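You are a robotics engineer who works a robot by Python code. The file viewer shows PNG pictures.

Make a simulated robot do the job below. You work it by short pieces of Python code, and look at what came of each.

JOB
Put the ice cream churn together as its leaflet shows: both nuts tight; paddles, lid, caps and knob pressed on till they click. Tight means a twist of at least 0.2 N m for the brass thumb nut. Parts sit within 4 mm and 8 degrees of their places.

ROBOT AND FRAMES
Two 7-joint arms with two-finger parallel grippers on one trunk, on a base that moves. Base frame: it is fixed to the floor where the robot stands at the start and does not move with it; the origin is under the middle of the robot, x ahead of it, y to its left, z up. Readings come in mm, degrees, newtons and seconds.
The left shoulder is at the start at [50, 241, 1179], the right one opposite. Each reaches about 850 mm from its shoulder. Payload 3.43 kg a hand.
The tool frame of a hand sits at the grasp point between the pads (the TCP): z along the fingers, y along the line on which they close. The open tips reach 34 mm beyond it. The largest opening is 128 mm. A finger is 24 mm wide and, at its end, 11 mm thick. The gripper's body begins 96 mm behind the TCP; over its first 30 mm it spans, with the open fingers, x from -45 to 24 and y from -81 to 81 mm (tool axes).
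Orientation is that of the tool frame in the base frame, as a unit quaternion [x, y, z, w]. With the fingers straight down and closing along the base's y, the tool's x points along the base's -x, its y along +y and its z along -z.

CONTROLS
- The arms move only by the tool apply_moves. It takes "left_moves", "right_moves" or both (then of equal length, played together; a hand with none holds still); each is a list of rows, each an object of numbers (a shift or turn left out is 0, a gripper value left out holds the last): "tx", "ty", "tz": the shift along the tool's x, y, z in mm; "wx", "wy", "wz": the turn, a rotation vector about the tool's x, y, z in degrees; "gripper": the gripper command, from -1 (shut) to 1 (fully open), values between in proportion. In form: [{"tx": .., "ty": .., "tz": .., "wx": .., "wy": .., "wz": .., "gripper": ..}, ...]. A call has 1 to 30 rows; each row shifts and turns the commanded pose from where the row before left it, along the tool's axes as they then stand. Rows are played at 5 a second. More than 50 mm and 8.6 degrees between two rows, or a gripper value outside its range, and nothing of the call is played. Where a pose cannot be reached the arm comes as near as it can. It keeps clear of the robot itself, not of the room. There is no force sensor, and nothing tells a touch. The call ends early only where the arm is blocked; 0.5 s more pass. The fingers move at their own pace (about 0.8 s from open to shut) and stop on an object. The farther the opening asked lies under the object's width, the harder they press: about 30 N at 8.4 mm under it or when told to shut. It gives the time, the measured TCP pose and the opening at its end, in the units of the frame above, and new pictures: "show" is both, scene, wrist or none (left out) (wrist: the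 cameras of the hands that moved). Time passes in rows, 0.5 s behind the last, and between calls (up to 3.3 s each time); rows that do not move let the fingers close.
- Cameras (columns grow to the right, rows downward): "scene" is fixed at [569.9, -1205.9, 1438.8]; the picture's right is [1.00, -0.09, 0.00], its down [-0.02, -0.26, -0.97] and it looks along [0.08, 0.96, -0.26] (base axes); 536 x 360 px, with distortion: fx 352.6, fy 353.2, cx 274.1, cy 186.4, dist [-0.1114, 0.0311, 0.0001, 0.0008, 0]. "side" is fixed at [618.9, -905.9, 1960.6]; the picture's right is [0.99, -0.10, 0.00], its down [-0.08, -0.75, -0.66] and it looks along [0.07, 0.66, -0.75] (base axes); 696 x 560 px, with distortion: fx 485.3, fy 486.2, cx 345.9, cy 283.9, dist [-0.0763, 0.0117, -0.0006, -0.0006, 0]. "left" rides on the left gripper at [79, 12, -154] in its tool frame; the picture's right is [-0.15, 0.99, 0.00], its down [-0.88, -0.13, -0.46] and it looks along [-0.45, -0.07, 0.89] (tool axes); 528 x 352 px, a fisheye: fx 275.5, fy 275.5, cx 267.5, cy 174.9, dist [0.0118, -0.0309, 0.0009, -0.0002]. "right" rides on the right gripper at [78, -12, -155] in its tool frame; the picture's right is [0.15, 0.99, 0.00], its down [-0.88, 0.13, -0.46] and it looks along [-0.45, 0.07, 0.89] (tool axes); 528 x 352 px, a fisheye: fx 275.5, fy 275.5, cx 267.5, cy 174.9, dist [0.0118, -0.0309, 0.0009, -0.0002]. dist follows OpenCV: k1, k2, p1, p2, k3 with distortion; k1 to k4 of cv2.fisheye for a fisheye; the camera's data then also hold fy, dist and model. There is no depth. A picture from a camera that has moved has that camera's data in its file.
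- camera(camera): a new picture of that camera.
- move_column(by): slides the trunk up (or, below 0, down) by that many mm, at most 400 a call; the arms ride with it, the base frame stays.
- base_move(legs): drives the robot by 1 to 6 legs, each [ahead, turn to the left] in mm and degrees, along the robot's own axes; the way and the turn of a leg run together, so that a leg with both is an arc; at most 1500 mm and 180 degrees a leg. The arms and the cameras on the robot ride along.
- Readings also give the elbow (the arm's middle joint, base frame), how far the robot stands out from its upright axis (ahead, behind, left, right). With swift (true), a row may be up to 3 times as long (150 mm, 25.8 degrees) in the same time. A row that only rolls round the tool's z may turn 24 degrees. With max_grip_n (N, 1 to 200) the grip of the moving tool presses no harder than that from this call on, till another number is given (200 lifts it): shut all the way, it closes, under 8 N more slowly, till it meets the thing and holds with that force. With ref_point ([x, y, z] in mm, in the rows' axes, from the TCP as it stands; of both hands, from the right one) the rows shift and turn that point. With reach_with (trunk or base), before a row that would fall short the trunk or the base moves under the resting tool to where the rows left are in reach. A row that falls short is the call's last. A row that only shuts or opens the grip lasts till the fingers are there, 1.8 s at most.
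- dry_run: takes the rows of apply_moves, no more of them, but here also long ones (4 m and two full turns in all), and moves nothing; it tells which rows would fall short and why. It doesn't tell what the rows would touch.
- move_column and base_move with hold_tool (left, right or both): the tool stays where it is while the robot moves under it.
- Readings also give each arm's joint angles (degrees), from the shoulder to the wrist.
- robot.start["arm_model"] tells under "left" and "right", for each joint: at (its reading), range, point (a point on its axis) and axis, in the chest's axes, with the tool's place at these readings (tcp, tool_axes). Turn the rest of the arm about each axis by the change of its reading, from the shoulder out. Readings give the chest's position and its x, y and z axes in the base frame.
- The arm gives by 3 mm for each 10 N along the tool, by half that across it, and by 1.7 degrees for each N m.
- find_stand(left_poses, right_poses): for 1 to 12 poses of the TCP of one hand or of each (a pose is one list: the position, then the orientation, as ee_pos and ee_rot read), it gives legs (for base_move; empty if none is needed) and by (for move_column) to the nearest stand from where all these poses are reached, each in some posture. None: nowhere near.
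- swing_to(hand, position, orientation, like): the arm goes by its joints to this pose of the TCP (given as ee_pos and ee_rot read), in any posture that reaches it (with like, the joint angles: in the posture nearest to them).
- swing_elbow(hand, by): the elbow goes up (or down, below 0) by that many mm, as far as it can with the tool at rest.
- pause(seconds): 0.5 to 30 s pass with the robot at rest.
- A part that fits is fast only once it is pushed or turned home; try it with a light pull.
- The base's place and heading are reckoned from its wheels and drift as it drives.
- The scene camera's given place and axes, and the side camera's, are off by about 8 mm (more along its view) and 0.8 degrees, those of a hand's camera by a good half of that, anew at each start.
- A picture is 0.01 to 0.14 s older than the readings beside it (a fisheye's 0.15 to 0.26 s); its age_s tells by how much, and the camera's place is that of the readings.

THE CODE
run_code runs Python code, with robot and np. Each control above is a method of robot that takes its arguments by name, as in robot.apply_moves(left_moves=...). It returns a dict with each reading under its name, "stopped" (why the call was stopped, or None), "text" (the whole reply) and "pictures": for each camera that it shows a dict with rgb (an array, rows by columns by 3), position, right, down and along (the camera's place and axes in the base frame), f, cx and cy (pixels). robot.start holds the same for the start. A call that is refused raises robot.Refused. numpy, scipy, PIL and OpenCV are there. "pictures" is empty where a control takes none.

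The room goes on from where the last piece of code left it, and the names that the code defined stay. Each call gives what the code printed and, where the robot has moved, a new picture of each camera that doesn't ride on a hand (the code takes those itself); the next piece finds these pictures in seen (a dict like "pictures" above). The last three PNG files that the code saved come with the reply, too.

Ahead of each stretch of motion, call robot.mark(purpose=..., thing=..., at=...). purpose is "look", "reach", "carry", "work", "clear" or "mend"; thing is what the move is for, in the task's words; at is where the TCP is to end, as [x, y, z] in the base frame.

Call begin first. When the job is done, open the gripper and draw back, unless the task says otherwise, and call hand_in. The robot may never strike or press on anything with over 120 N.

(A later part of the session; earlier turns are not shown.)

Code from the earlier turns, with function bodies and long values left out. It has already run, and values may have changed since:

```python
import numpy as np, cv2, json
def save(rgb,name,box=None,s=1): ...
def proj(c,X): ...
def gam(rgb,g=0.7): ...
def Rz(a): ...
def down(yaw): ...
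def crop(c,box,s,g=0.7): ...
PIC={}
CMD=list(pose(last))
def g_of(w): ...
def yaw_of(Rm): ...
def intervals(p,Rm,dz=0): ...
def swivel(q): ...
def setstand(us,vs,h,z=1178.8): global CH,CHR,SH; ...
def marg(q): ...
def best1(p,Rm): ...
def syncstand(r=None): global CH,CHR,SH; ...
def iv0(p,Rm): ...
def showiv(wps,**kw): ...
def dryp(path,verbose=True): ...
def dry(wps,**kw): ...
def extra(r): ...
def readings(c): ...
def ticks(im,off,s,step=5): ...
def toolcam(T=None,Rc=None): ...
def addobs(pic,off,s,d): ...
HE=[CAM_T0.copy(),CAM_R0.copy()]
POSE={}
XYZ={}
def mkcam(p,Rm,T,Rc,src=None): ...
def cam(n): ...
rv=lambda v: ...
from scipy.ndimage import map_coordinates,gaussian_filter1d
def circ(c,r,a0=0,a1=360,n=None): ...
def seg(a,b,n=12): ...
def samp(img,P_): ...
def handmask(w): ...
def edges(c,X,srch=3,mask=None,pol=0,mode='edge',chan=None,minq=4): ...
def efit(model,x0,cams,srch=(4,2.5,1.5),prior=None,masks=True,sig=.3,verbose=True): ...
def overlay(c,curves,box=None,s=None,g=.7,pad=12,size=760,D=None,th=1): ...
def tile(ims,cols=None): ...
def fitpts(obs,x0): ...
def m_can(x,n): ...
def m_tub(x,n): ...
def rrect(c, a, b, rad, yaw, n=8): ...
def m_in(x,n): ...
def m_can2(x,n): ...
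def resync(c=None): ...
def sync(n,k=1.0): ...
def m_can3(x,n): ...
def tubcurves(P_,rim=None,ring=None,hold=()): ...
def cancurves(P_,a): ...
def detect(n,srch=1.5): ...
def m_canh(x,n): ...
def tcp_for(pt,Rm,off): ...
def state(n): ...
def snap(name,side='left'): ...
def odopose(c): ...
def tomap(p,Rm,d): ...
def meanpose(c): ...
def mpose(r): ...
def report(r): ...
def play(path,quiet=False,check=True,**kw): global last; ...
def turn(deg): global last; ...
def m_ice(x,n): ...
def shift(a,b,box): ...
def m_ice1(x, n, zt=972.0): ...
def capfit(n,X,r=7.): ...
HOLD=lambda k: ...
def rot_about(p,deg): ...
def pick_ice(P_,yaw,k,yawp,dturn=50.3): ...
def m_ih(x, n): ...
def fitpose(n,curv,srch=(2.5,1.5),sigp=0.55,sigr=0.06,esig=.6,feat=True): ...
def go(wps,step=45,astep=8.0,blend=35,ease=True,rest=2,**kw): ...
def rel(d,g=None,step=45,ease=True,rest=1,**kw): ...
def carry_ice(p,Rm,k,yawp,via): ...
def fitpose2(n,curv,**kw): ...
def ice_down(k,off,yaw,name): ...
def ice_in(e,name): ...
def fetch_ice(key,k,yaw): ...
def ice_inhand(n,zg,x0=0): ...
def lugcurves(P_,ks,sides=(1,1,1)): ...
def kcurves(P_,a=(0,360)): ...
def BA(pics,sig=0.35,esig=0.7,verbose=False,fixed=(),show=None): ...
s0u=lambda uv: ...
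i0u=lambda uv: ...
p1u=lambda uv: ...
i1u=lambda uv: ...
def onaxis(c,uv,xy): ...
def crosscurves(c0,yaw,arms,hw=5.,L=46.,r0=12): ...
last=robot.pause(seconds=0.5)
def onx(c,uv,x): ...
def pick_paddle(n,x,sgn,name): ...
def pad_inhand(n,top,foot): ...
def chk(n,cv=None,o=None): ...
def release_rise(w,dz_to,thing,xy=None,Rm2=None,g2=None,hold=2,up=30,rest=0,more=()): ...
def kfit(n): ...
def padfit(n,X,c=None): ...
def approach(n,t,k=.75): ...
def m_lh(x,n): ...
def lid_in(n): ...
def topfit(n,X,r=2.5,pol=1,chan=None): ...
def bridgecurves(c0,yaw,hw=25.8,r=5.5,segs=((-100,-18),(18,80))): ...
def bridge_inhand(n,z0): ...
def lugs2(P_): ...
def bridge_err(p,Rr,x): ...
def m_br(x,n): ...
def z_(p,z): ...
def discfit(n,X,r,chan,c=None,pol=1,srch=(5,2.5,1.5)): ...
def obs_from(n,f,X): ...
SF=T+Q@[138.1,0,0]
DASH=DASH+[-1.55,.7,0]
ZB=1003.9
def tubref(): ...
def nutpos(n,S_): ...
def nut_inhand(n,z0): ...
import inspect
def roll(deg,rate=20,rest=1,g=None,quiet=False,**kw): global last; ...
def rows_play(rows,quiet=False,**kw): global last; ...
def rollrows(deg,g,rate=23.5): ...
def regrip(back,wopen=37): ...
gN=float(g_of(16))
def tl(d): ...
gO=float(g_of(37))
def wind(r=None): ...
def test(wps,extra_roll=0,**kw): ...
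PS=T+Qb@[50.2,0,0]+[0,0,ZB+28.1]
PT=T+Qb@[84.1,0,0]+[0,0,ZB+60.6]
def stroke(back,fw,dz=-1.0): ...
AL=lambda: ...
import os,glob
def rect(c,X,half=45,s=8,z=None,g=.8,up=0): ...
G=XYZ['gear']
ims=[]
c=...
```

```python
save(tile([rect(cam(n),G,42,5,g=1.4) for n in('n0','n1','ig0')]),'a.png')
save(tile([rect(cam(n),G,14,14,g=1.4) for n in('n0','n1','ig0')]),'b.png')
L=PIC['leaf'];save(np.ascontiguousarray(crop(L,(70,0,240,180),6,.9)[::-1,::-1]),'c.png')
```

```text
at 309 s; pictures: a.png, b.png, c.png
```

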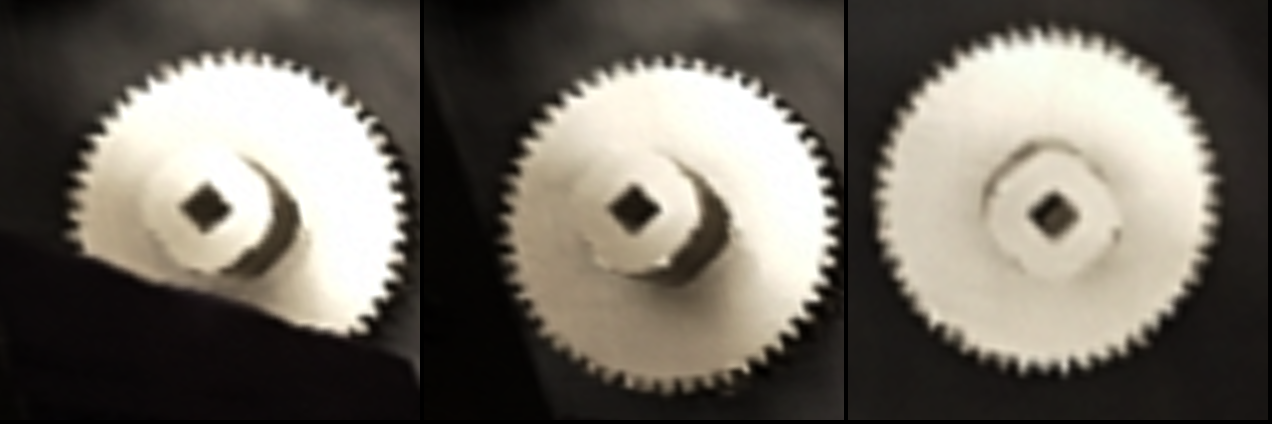

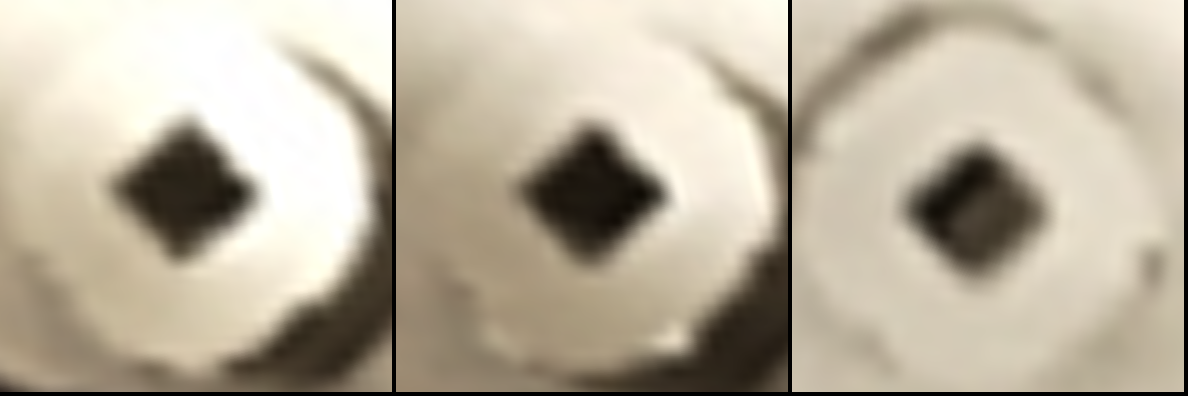

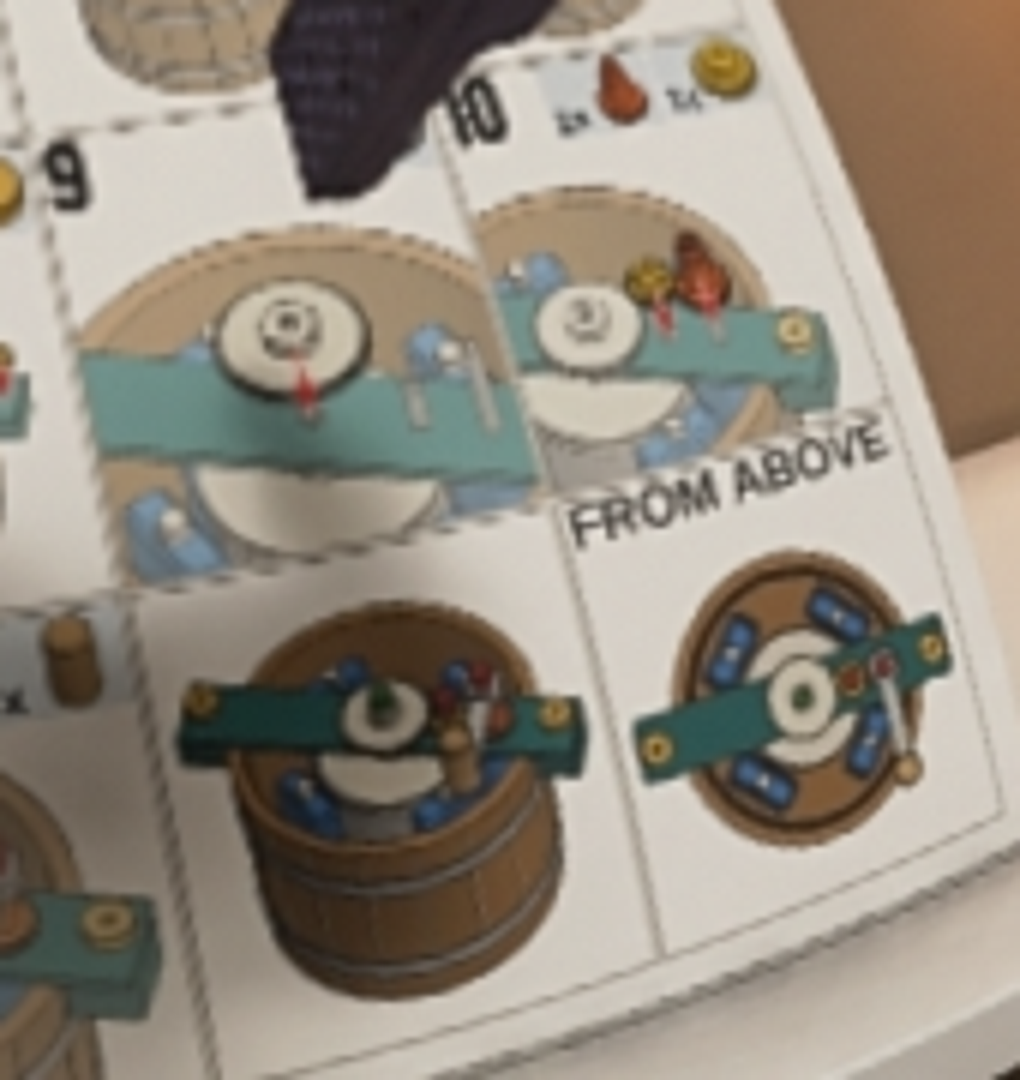

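```python
def resync():
    # take over the drift of the commanded heading that showed in free air
    pass
p0=CMD[0].copy();Rg=down(133);hov=z_(G,893)
wps=[(p0+[0,0,22],CMD[1],g_of(37)),(np.array([672,-608,1078.]),down(36),None),(np.array([648,-540,1085.]),down(46),None),(np.array([715,-280,1068.]),down(85),None),(np.array([720,-30,955.]),down(120),g_of(42)),(hov+[18,-24,12],Rg,None),(hov,Rg,None)]
ok=dry(wps,blend=22)
if ok:
    robot.mark(purpose='clear',thing='second brass thumb nut',at=[float(SF[0]),float(SF[1]),1065.])
    rows_play([dict(gripper=gO)],quiet=False)
    robot.mark(purpose='reach',thing='big white gear',at=[float(v) for v in z_(G,865)])
    go(wps,blend=22)
    c=state('g0')
    save(crop(c,(0,0,528,352),2,.9),'a.png');save(rect(cam('g0'),G,42,9,g=1.3),'b.png')
```

```text
21 rows: every row is in reach
t 309.9  tcp [ 715.04 -610.54 1042.3 ] err [-1.71 -0.29  0.05] rot [-0.25 -0.42 -0.58] w 37.9 yaw 28.4 q [101, -14, -91, 34, -81, 97, -68] elb [659, -315, 1238]
t 314.9  tcp [633.92 105.49 894.4 ] err [6.   1.23 1.4 ] rot [-0.05 -0.11 -0.73] w 41.8 yaw 132.3 q [59, 147, -97, 141, -92, 55, -19] elb [404, 205, 1303]
g0 pose [634.04 105.13 894.06] err [6.12 0.88 1.06] rot [-0.05 -0.07 -0.68] w 41.8
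at 315 s; pictures: scene, side, a.png, b.png
```

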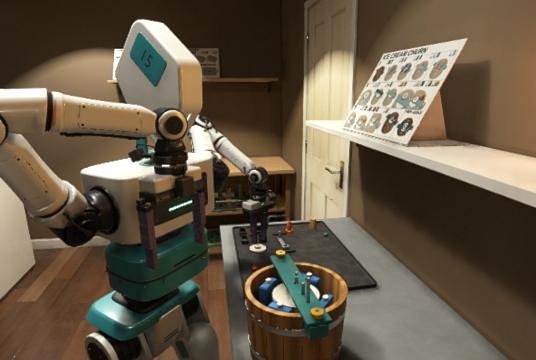

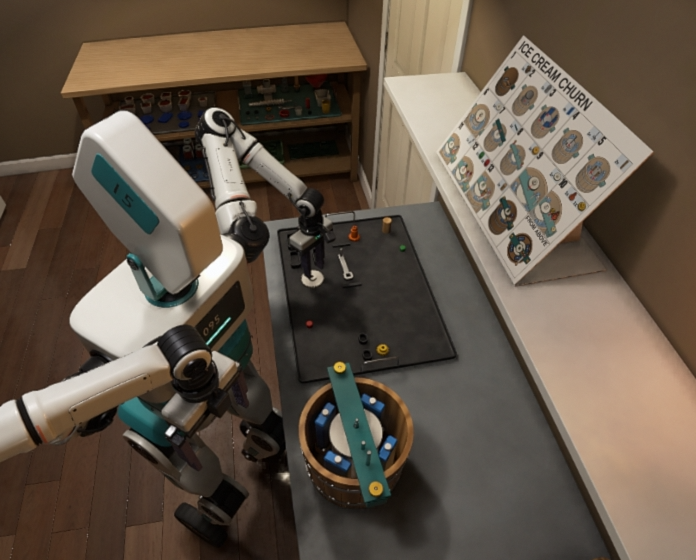

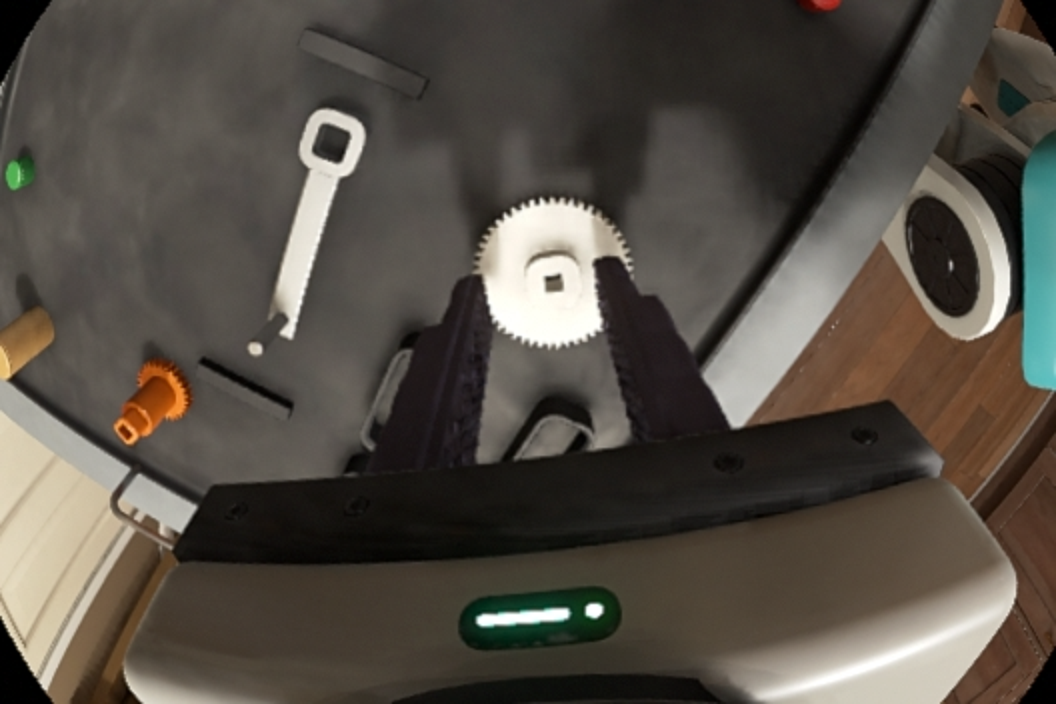

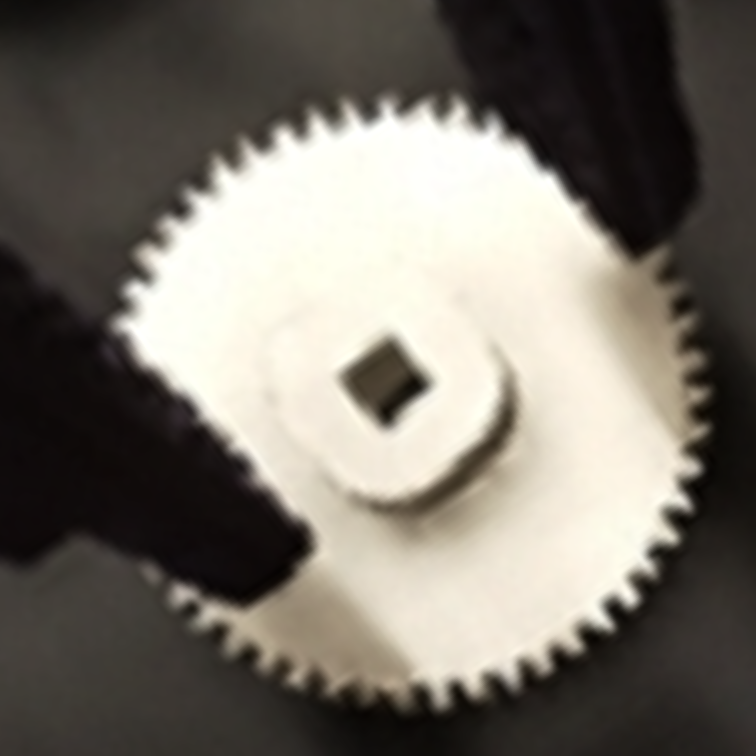

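```python
c=state('g1')
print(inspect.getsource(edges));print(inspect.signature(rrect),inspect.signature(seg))
def sq(cen,a,ang,n=5,f=.7):
    Q_=Rz(ang);out=[];cen=np.array(cen,float)
    for k in range(4):
        Qk=Q_@Rz(90*k);out.append(seg(cen+Qk@[a/2,-a/2*f,0],cen+Qk@[a/2,a/2*f,0],n))
    return out
for n in('g1','n0','n1'):
    x=efit(lambda x,n_:[(S,dict(pol=-1)) for S in sq((x[0],x[1],G[2]),x[2],x[3])],[G[0]+.5,G[1],7.6,43],{n:cam(n)},srch=(3,2,1.5))
    print(n,x)
x=efit(lambda x,n_:[(S,dict(pol=-1)) for S in sq((x[0],x[1],x[4]),x[2],x[3])],[G[0]+.5,G[1],7.6,43,G[2]],{n:cam(n) for n in('g1','n0','n1','ig0')},srch=(3,2,1.5))
save(tile([overlay(cam(n),sq((x[0],x[1],x[4]),x[2],x[3],f=1),pad=10,size=400,g=1.3,D=efit.D[n]) for n in('g1','n0','n1')]),'a.png')
```

```text
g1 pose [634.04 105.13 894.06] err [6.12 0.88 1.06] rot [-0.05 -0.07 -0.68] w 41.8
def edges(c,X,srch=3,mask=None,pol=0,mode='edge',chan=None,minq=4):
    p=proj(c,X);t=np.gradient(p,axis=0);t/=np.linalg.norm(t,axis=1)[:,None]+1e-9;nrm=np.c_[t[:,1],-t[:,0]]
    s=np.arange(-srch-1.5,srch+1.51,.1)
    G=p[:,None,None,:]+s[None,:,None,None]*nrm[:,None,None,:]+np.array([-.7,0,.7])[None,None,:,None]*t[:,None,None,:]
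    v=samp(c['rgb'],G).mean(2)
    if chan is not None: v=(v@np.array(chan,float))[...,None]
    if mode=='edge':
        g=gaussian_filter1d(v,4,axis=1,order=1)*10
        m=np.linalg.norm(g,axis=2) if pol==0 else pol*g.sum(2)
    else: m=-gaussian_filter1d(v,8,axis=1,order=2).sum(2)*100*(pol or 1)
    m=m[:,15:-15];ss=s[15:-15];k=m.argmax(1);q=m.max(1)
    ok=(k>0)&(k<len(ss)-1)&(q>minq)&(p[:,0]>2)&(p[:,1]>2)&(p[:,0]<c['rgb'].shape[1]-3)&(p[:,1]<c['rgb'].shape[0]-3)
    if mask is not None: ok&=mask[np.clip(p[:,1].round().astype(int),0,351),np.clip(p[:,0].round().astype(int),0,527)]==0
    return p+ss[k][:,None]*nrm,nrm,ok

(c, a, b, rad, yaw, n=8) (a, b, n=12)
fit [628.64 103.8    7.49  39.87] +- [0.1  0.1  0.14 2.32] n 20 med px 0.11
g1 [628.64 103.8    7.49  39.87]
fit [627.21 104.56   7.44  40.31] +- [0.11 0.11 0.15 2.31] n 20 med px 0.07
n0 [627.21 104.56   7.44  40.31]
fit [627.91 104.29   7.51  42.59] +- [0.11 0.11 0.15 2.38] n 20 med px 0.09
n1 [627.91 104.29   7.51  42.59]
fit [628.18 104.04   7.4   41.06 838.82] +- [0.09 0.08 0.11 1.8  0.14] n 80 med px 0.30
at 315 s; pictures: a.png
```

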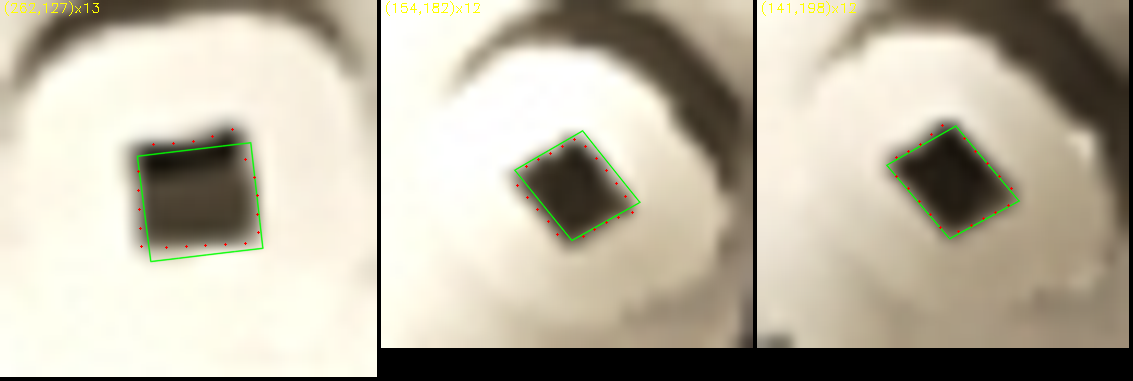

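```python
def ringprof(c,cen,r,n=720,chan=(1,1,1),m=None):
    a=np.radians(np.arange(n)*360/n);X=np.array(cen,float)+np.c_[r*np.cos(a),r*np.sin(a),0*a]
    u=proj(c,X);v=samp(c['rgb'],u)@np.array(chan,float)
    ok=np.ones(n,bool) if m is None else m[np.clip(u[:,1].round().astype(int),0,351),np.clip(u[:,0].round().astype(int),0,527)]==0
    return a,v,ok
def toothfit(c,cen,r,Ns,chan=(1,1,1),m=None,sel=None):
    a,v,ok=ringprof(c,cen,r,chan=chan,m=m)
    if sel is not None: ok&=sel(np.degrees(a))
    v=v-gaussian_filter1d(v,360/np.mean(Ns)*1.5,mode='wrap');out=[]
    for N in Ns:
        z=(v*np.exp(1j*N*a))[ok].mean();out.append((abs(z),N,np.degrees(np.angle(z))/N))
    return sorted(out)[::-1]
best=[]
for n,cx in(('g1',(628.64,103.8)),('n1',(627.91,104.29)),('n0',(627.21,104.56))):
    c=cam(n);m=cv2.dilate(handmask(PIC[n]['w']).astype(np.uint8),np.ones((3,3),np.uint8));res=[]
    for z in np.arange(825,833,.5):
        for r in(32,32.5,33,33.5,34):
            o=toothfit(c,(cx[0],cx[1],z),r,range(46,62),m=m)[0];res.append((round(o[0],1),o[1],round(o[2],2),z,r))
    print(n,sorted(res)[::-1][:4])
c=cam('g1');save(crop(c,(230,90,330,185),9,1.3),'a.png')
```

```text
g1 [(np.float64(94.0), 51, np.float64(1.7), np.float64(829.0), 34), (np.float64(92.1), 51, np.float64(1.72), np.float64(828.5), 34), (np.float64(92.1), 51, np.float64(1.68), np.float64(829.5), 34), (np.float64(87.0), 51, np.float64(1.67), np.float64(830.0), 34)]
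n1 [(np.float64(90.1), 51, np.float64(1.59), np.float64(829.0), 34), (np.float64(84.1), 51, np.float64(1.35), np.float64(829.5), 34), (np.float64(81.9), 51, np.float64(1.8), np.float64(828.5), 34), (np.float64(71.1), 51, np.float64(1.59), np.float64(829.0), 33.5)]
n0 [(np.float64(88.8), 51, np.float64(1.56), np.float64(829.0), 34), (np.float64(85.1), 51, np.float64(1.82), np.float64(828.5), 34), (np.float64(84.2), 51, np.float64(1.29), np.float64(829.5), 34), (np.float64(73.7), 51, np.float64(2.09), np.float64(828.0), 34)]
at 315 s; pictures: a.png
```

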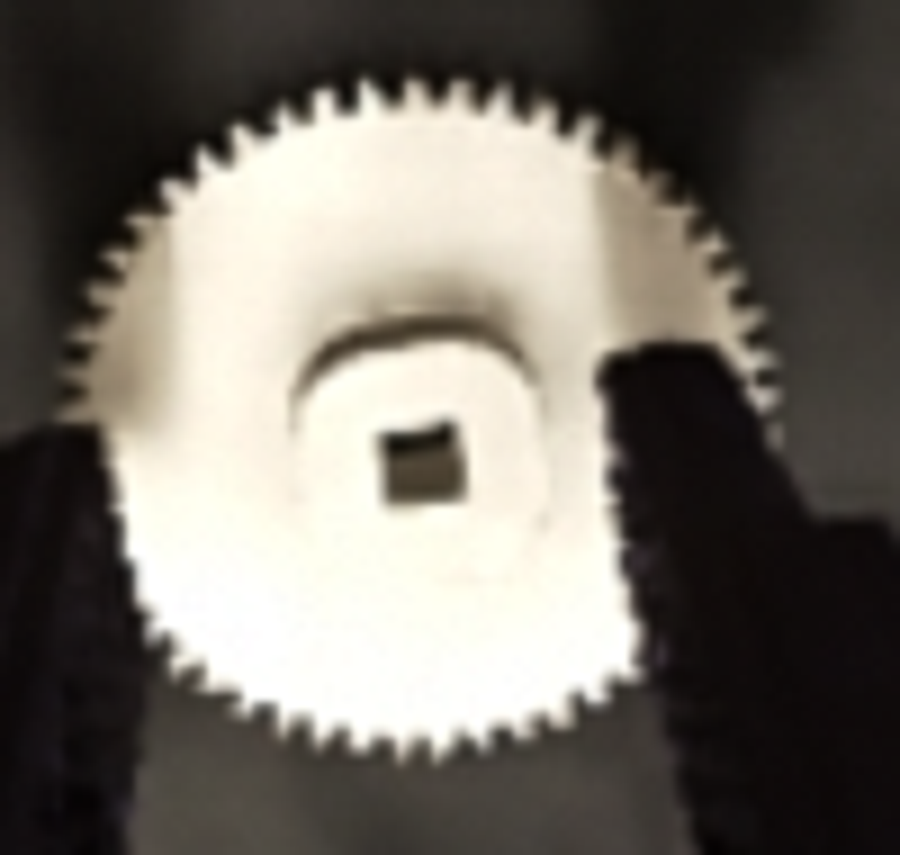

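```python
CMD[1]=Rz(-.6)@CMD[1]
Gc=np.array([628.64,103.8,838.3]);Rg=down(131)
t=approach('g1',z_(Gc,865.6),k=.85)
go([(t+[0,0,8],Rg,g_of(38)),(t,Rg)],step=11,blend=0)
c=state('g2')
def sq_inhand(n,z,a=7.5,ang=0,x0=(0,0),pol=1,chan=None,srch=(3,2,1.5)):
    tc=toolcam(*HE);tc['rgb']=PIC[n]['rgb']
    x=efit(lambda x,n_:[(S,dict(pol=pol,chan=chan)) for S in sq((x[0],x[1],z),x[2],x[3])],[x0[0],x0[1],a,ang],{n:tc},srch=srch,masks=False)
    return x,overlay(tc,sq((x[0],x[1],z),x[2],x[3],f=1),pad=28,size=600,g=1.2,D=efit.D[n])
p,Rr=meanpose(c);e=Rr.T@(Gc-p);print('expected',e)
h,im=sq_inhand('g2',e[2],x0=e[:2]);save(im,'a.png')
```

```text
t 316.4  tcp [627.72 103.72 867.9 ] err [4.28 0.67 3.2 ] rot [ 0.06 -0.15  0.19] w 38.6 yaw 131.2 q [60, 144, -104, 141, -99, 51, -17] elb [420, 213, 1294]
g2 pose [627.82 103.52 868.07] err [4.39 0.46 3.37] rot [ 0.03 -0.11  0.22] w 38.6
expected [ 0.3  -0.75 29.77]
fit [ 0.73 -0.09  7.46  0.1 ] +- [0.09 0.11 0.14 2.21] n 20 med px 0.19
at 316 s; pictures: scene, side, a.png
```

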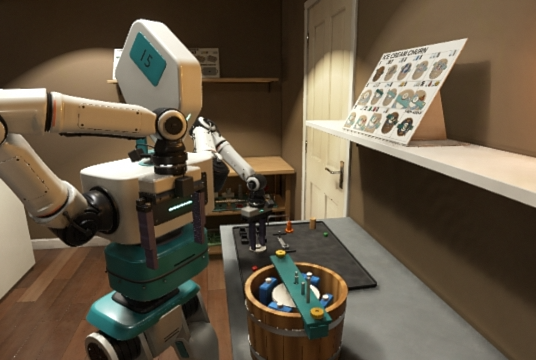

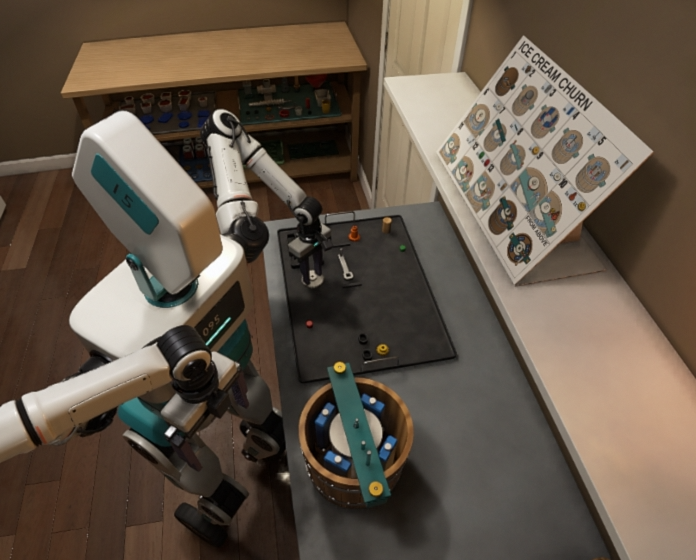

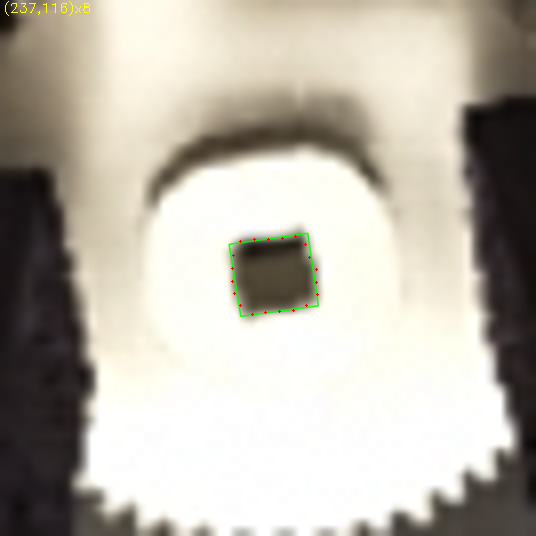

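```python
gG=float(g_of(15))
rows_play([dict(**tl([0,0,-2.0]),gripper=float(g_of(32))),dict(gripper=gG)])
c=state('g3');p,Rr=meanpose(c);zt=p[2]-838.3
h,im=sq_inhand('g3',zt,x0=h[:2]);print(h,zt)
def ring_inhand(n,x0,z0,N,r,chan=(1,1,1)):
    tc=toolcam(*HE);tc['rgb']=PIC[n]['rgb'];m=handmask(PIC[n]['w']);res=[]
    for dz in np.arange(-4,4.1,.5):
        z=z0+dz;u=proj(tc,np.array([x0[0],x0[1],zt]))
        o=toothfit(tc,(x0[0],x0[1],z),r,[N],chan=chan,m=m)[0];res.append((round(o[0],1),round(o[2],2),z-zt))
    return sorted(res)[::-1][:3]
print(ring_inhand('g3',h,zt+9.3,51,34))
save(tile([im,crop(c,(215,85,330,195),5,1.2)]),'a.png')
```

```text
t 317.1  tcp [628.12 103.92 868.7 ] err [4.68 0.86 6.  ] rot [ 0.06 -0.15  0.19] w 23.3 yaw 131.2 q [60, 143, -104, 140, -99, 51, -16] elb [423, 212, 1293]
g3 pose [628.37 103.56 868.81] err [4.93 0.5  6.11] rot [ 0.03 -0.07  0.18] w 23.3
fit [ 0.7  -0.18  7.57 -2.41] +- [0.09 0.11 0.14 2.24] n 20 med px 0.19
[ 0.7  -0.18  7.57 -2.41] 30.51385077682596
[(np.float64(85.5), np.float64(-0.37), np.float64(9.299999999999997)), (np.float64(84.2), np.float64(-0.35), np.float64(8.799999999999997)), (np.float64(82.4), np.float64(-0.39), np.float64(9.799999999999997))]
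at 317 s; pictures: scene, side, a.png
```

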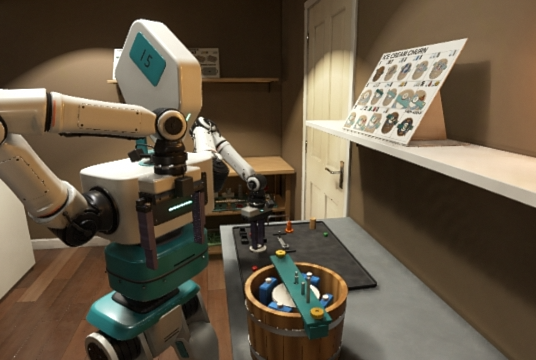

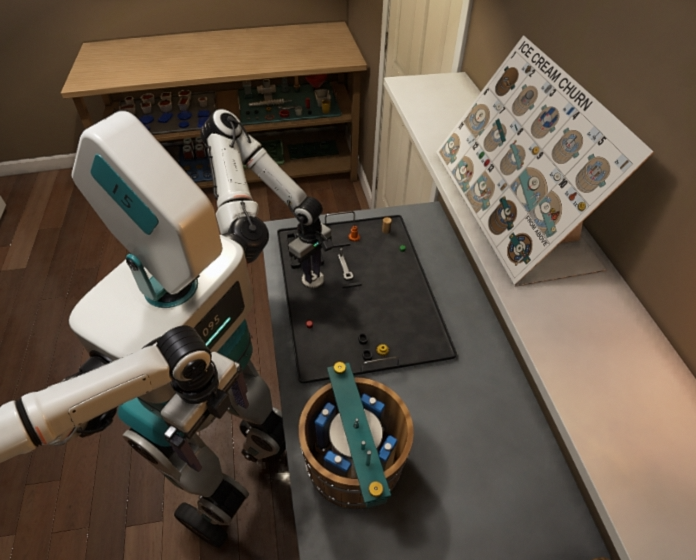

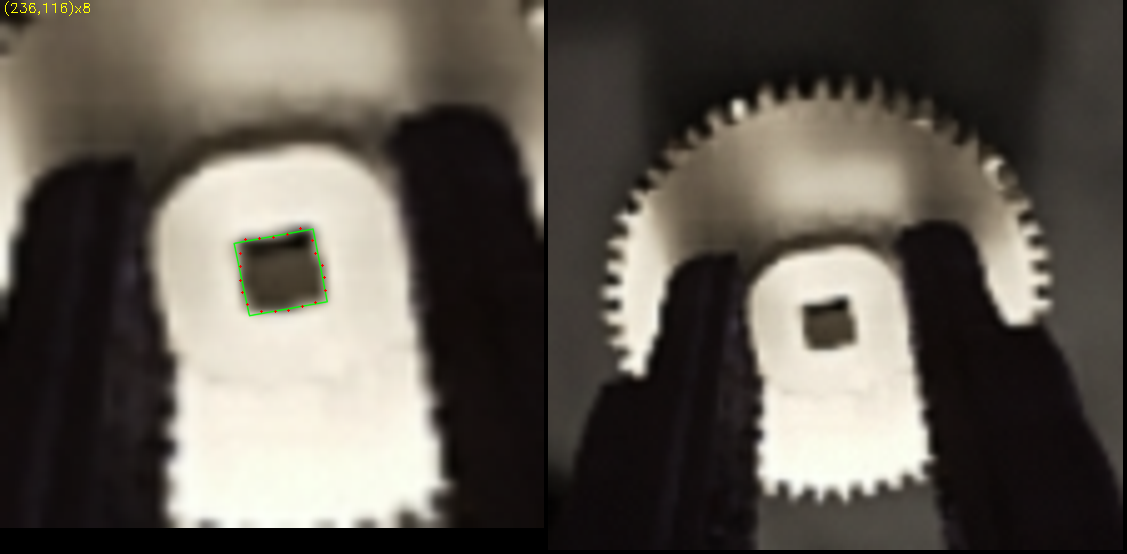

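```python
def rbar(c,cen,N,rs,view,m=None,chan=(1,1,1),hw=28):
    """amplitude-weighted radius of the tooth harmonic in the two sectors across the view direction"""
    out=[]
    for sgn in(90,-90,180):
        amp=[]
        for r in rs:
            a,v,ok=ringprof(c,cen,r,n=1440,chan=chan,m=m);d=(np.degrees(a)-view-sgn+180)%360-180
            w=np.exp(-(d/hw)**4)*ok;v=v-gaussian_filter1d(v,1440/N*.8,mode='wrap')
            amp.append(abs((v*w*np.exp(1j*N*a)).sum())/max(w.sum(),1e-6) if w.sum()>30 else 0)
        amp=np.array(amp);amp=np.clip(amp-.3*amp.max(),0,None)
        out.append((amp@rs)/amp.sum() if amp.sum()>0 else np.nan)
    return np.array(out)
rs=np.arange(30,38,.1)
for n,cx in(('g1',(628.64,103.8)),('n1',(627.91,104.29)),('n0',(627.21,104.56)),('ig0',(628.3,103.4))):
    c=cam(n);v=c['position'][:2]-np.array(cx);view=np.degrees(np.arctan2(v[1],v[0]))
    m=(np.array(PIC[n]['rgb']).sum(2)<0).astype(np.uint8)
    o=rbar(c,(cx[0],cx[1],829),51,rs,view+(0),m=None);print(n,round(view),o,o[:2].mean())
tc=toolcam(*HE);tc['rgb']=PIC['g3']['rgb']
for v0 in(0,):
    o=rbar(tc,(h[0],h[1],zt+9.3),51,rs,v0,hw=14);print('g3',o,o[:2].mean())
tc['rgb']=PIC['g2']['rgb'];o=rbar(tc,(.73,-.09,29.77+9.3),51,rs,0,hw=14);print('g2',o,o[:2].mean())
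save(tile([rect(tc,(.73,-.09,39.07),42,6,g=1.2),rect(dict(tc,rgb=PIC['g3']['rgb']),(h[0],h[1],zt+9.3),42,6,g=1.2)]),'a.png')
```

```text
g1 -50 [33.84 34.01 34.17] 33.92518361809097
n1 -24 [34.3  33.93 34.3 ] 34.11633421201135
n0 -23 [34.26 34.53 34.29] 34.396861363753146
ig0 121 [35.33 33.47 33.8 ] 34.3985740590569
g3 [34.29 34.21 34.41] 34.2493276096739
g2 [34.44 34.18 34.24] 34.311616033811305
at 317 s; pictures: a.png
```

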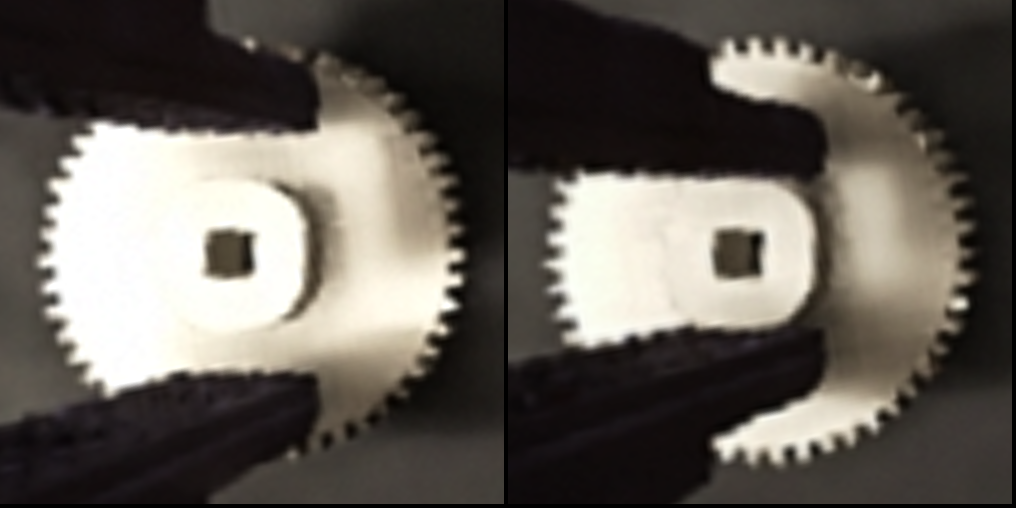

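```python
TIP=39.
offG=np.array([.7,-.18,30.3])
ims=[]
for n in PIC:
    if not(n.startswith('n') or n.startswith('b')): continue
    c=cam(n);X=z_(DASH,1020);u=proj(c,X);d=np.linalg.norm(X-c['position'])
    if 10<u[0]<518 and 8<u[1]<345 and (X-c['position'])@c['along']>0 and d<300 and handmask(PIC[n]['w'])[int(u[1]),int(u[0])]==0:
        print(n,u,round(d),n in POSE);ims.append(n)
def shaftim(n,ang=100.6,s=14,hw=14):
    c=cam(n);u=proj(c,z_(DASH,1018));box=(int(u[0])-hw,max(0,int(u[1])-hw),int(u[0])+hw,int(u[1])+hw)
    return tile([crop(c,box,s,.8),overlay(c,sq(z_(DASH,1020),7,ang,f=1)+sq(z_(DASH,1004),7,ang,f=1)+[circ(DASH,2.7)],box=box,s=s,g=.8)],1)
sel=[n for n in ims if n in POSE][-5:];print(sel)
save(tile([shaftim(n,s=11) for n in sel]),'a.png')
```

```text
b4 [271.49 143.72] 233 True
b5 [271.84 149.68] 218 True
b6 [271.89 156.6 ] 207 True
b7 [273.07 162.75] 196 True
b8 [258.42  46.1 ] 242 True
nt4 [111.59  86.79] 229 True
nt10 [100.38 134.41] 237 False
nt11 [106.61 166.34] 247 False
n2e [162.67   9.5 ] 228 True
n2f [158.42  12.58] 222 True
n2g [153.49  10.72] 215 True
n2h [151.88   9.74] 211 True
n2k [422.68 186.96] 256 False
['nt4', 'n2e', 'n2f', 'n2g', 'n2h']
at 317 s; pictures: a.png
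```

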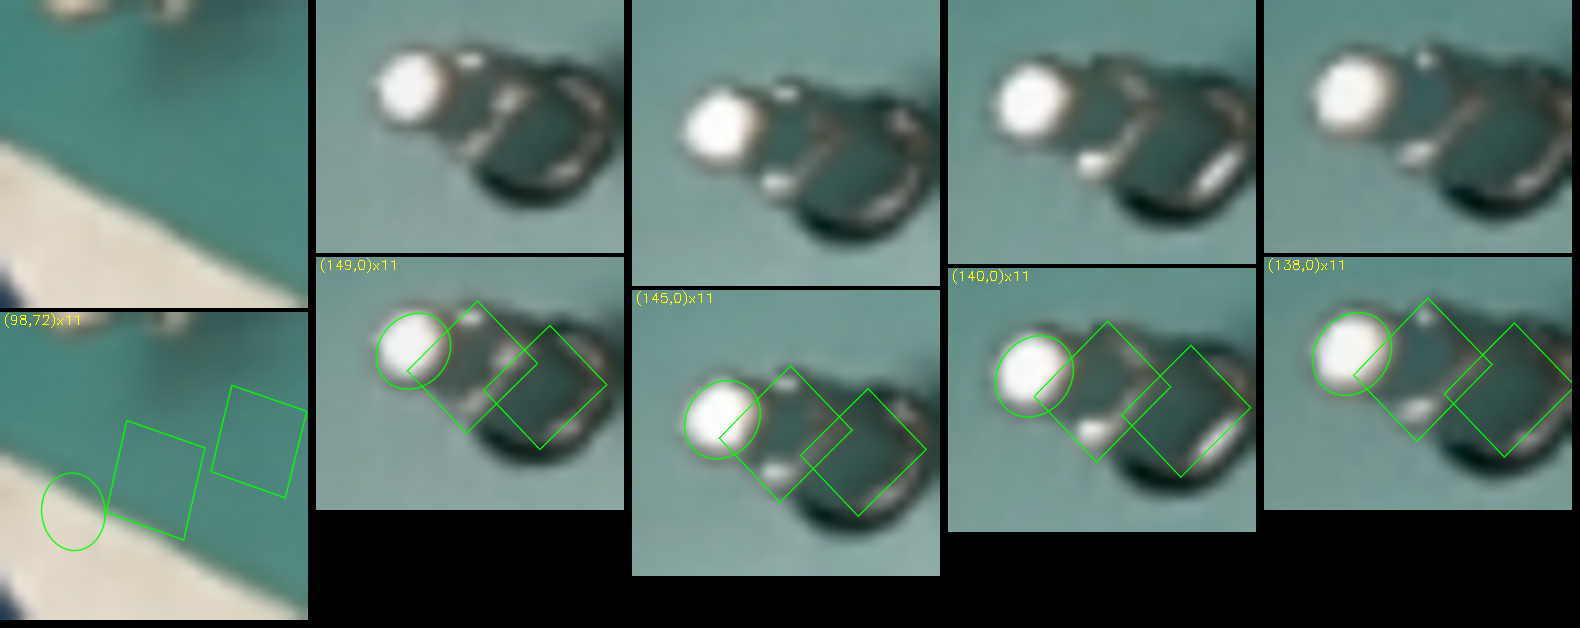

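```python
CMD[0]=CMD[0]+[5,.6,1.]
Rd=down(100.2);td=tcp_for(z_(DASH,DASH[2]+16+9),Rd,offG)
robot.mark(purpose='carry',thing='big white gear',at=[float(v) for v in tcp_for(z_(DASH,ZB+16.5),Rd,offG)])
p0=CMD[0].copy()
wps=[(p0+[0,0,32],CMD[1]),(np.array([705,-20,965.]),down(125)),(np.array([735,-245,1078.]),down(112)),(np.array([702,-420,1096.]),down(102)),(td,Rd)]
go(wps,blend=22,rest=2)
c=state('g4');p,Rr=fitpose2('g4',tubref())
h,im=sq_inhand('g4',offG[2],x0=offG[:2])
print('hub top - shaft top',p+Rr@np.r_[h[:2],offG[2]]-DASH,'true-cmd',p-CMD[0],yaw_of(Rr))
save(overlay(cam('g4'),[X for X,o in tubref()]+[circ(DASH,2.7),circ(PS,3.3),circ(PT,3.3)],box=(0,0,528,352),s=2,D=fitpose.D),'a.png');save(im,'b.png')
```

```text
19 rows: left hand would fall short: row 3 (row 3: joint 4 at its end (1 is at the shoulder); short by 32.0 mm and 1.0 degrees; another posture of the arm reaches the last pose; with reach_with the robot looks for a place from which the rows are in reach)
Traceback (most recent call last):
  File "code142", line 6, in <module>
    go(wps,blend=22,rest=2)
    ~~^^^^^^^^^^^^^^^^^^^^^
  File "code42", line 3, in go
    path=make_path(wps,None,step,astep,blend,ease);return play(path+[path[-1]]*rest,**kw)
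                                                          ~~~~^^^^^^^^^^^^^^^^^^^^^^^^^^^
  File "code32", line 20, in play
    if check and not dryp(path,False): raise RuntimeError('dry run falls short; nothing moved')
                                       ^^^^^^^^^^^^^^^^^^^^^^^^^^^^^^^^^^^^^^^^^^^^^^^^^^^^^^^^
RuntimeError: dry run falls short; nothing moved
at 317 s; pictures: scene, side
```

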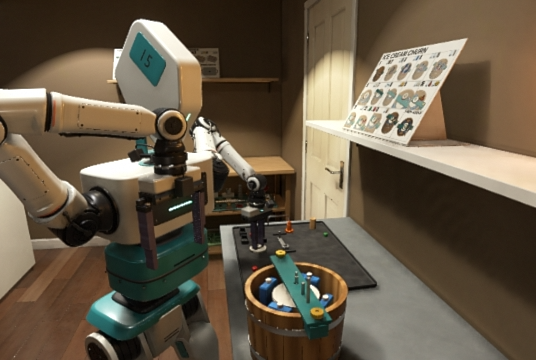

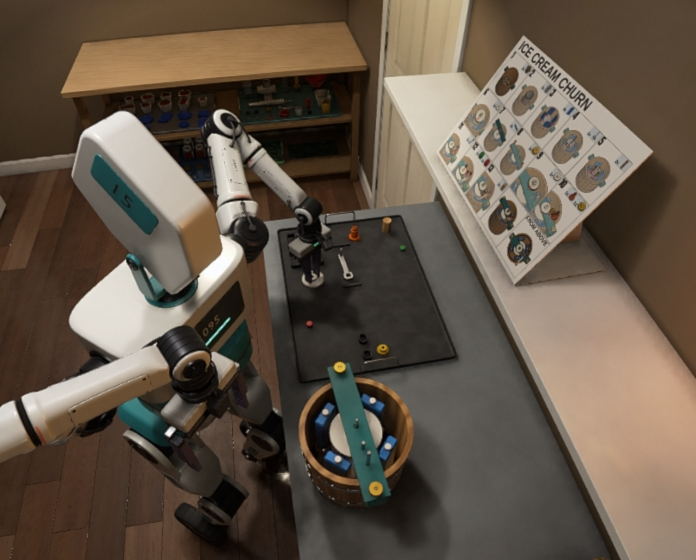

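```python
wps=[(p0+[0,0,26],CMD[1]),(np.array([690,72,925.]),down(128)),(np.array([745,-50,980.]),down(122)),(np.array([742,-245,1078.]),down(112)),(np.array([702,-420,1096.]),down(102)),(td,Rd)]
go(wps,blend=22,rest=2)
c=state('g4');p,Rr=fitpose2('g4',tubref())
h,im=sq_inhand('g4',offG[2],x0=offG[:2])
print('hub top - shaft top',p+Rr@np.r_[h[:2],offG[2]]-DASH,'true-cmd',p-CMD[0],yaw_of(Rr))
save(overlay(cam('g4'),[X for X,o in tubref()]+[circ(DASH,2.7),circ(PS,3.3),circ(PT,3.3)],box=(0,0,528,352),s=2,D=fitpose.D),'a.png');save(im,'b.png')
```

```text
t 321.4  tcp [ 695.85 -472.54 1085.  ] err [ 2.8  1.  -1.8] rot [ 0.09 -0.07  0.22] w 23.3 yaw 100.4 q [106, 16, -86, 85, -75, 100, 26] elb [755, -182, 1266]
g4 pose [ 695.66 -472.7  1085.29] err [ 2.61  0.85 -1.51] rot [ 0.06 -0.07  0.2 ] w 23.3
g4 pose fix [-0.23 -0.38  0.11 -0.   -0.05 -0.12] n 147 med px 0.10
fit [ 0.93 -0.22  7.6  -3.18] +- [0.09 0.09 0.13 1.79] n 19 med px 0.11
hub top - shaft top [ 2.52  0.28 23.6 ] true-cmd [ 2.38  0.47 -1.4 ] 100.27786854678055
at 321 s; pictures: scene, side, a.png, b.png
```

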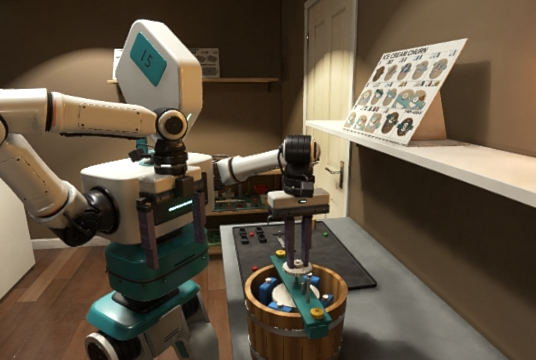

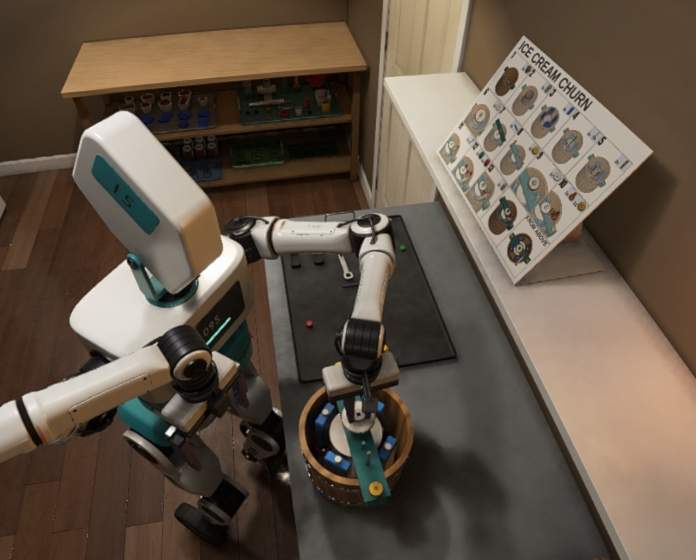

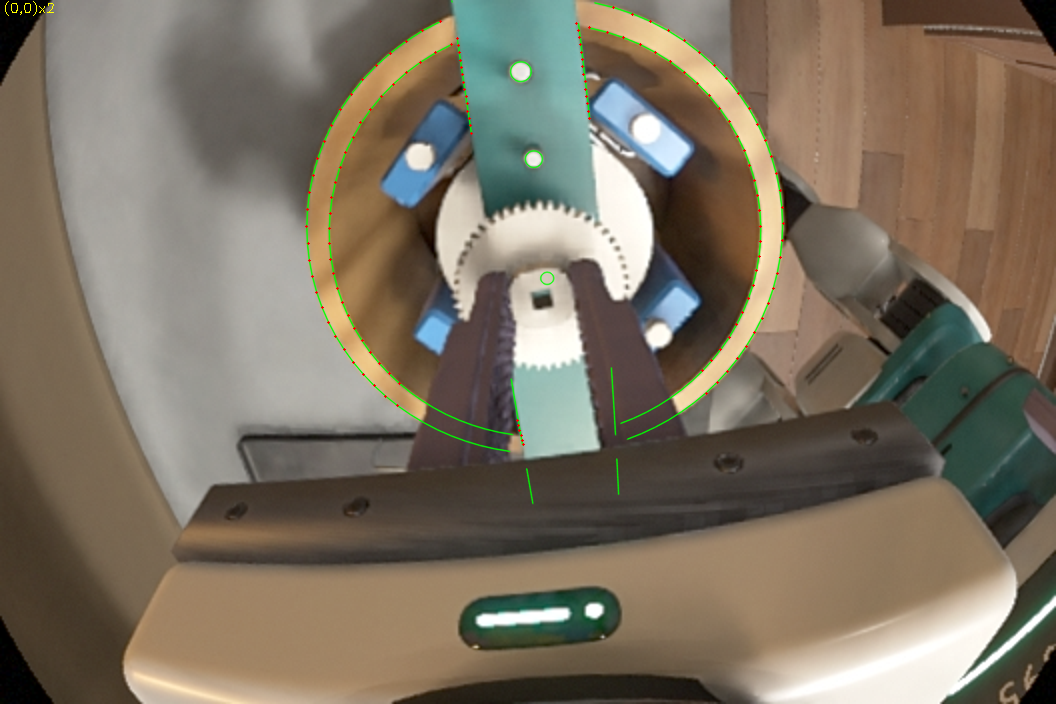

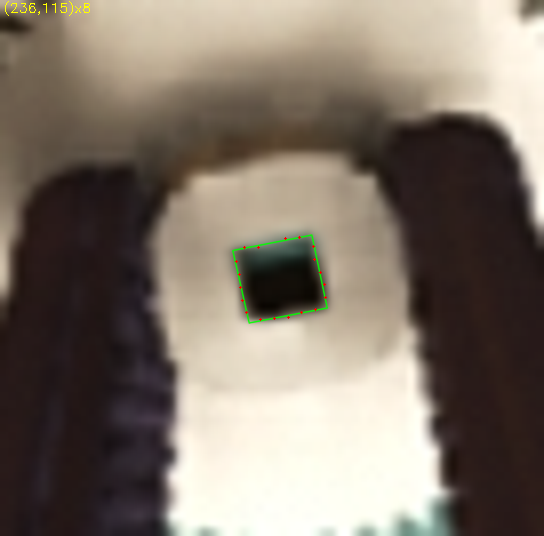

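```python
offG=np.array([.85,-.2,30.3])
def gpos(n):
    c=state(n);p,Rr=fitpose2(n,tubref());f=p+Rr@offG-DASH;print('   hub top - shaft top',f,'true-cmd',p-CMD[0],'yaw %.1f'%yaw_of(Rr));return f
Rd=down(99.2)
go([(CMD[0]+[-2.4,-.3,-4.8],Rd)],step=4,rest=2)
f=gpos('g5')
```

```text
t 322.5  tcp [ 693.25 -472.73 1080.7 ] err [ 2.6   1.12 -1.3 ] rot [ 0.09 -0.07  0.32] w 23.3 yaw 99.5 q [106, 16, -86, 85, -76, 100, 26] elb [757, -185, 1264]
g5 pose [ 692.77 -472.9  1080.85] err [ 2.12  0.94 -1.15] rot [ 0.1  -0.08  0.35] w 23.3
g5 pose fix [-0.83 -0.43  0.09  0.   -0.04 -0.12] n 143 med px 0.10
   hub top - shaft top [-1.01  0.11 19.13] true-cmd [ 1.29  0.51 -1.07] yaw 99.4
at 323 s; pictures: scene, side
```

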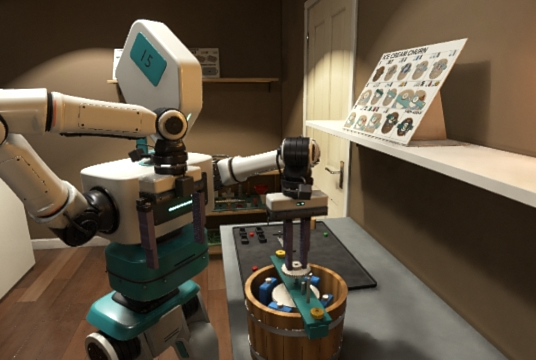

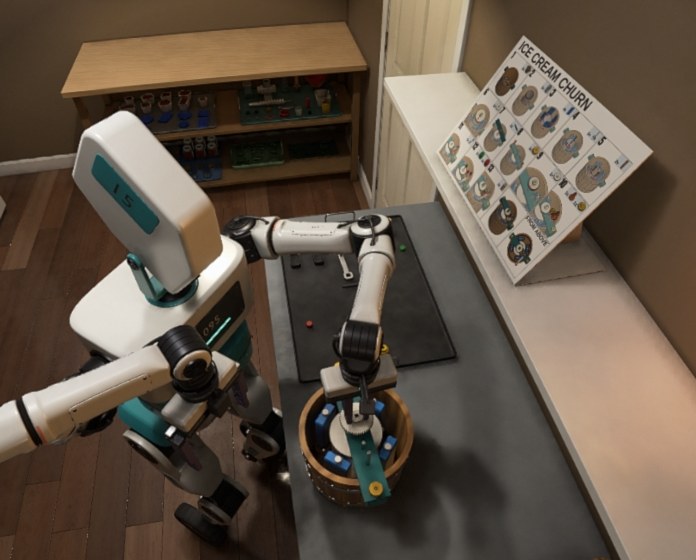

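```python
p0=CMD[0].copy()
go([(p0+[.6,-.1,-1.5],Rd),(p0+[.6,-.1,-12.5],Rd)],step=3.2,blend=0,rest=2)
f=gpos('g6')
h,im=sq_inhand('g6',offG[2],x0=offG[:2]);save(tile([im,crop(PIC['g6'],(255,134,287,166),16,.8)]),'a.png')
```

```text
t 324.2  tcp [ 691.05 -473.12 1068.9 ] err [-0.2   0.83 -0.6 ] rot [-0.07 -0.09  0.32] w 23.3 yaw 99.5 q [104, 16, -86, 86, -77, 99, 26] elb [757, -182, 1256]
g6 pose [ 691.7  -473.8  1069.25] err [ 0.45  0.14 -0.25] rot [-0.04 -0.06  0.34] w 23.3
g6 pose fix [ 0.16 -0.2  -1.03 -0.   -0.04 -0.07] n 139 med px 0.10
   hub top - shaft top [-1.1  -0.62  6.43] true-cmd [ 0.61 -0.05 -1.27] yaw 99.5
fit [ 0.87 -0.2   7.54 -2.68] +- [0.09 0.1  0.13 2.03] n 20 med px 0.18
at 324 s; pictures: scene, side, a.png
```

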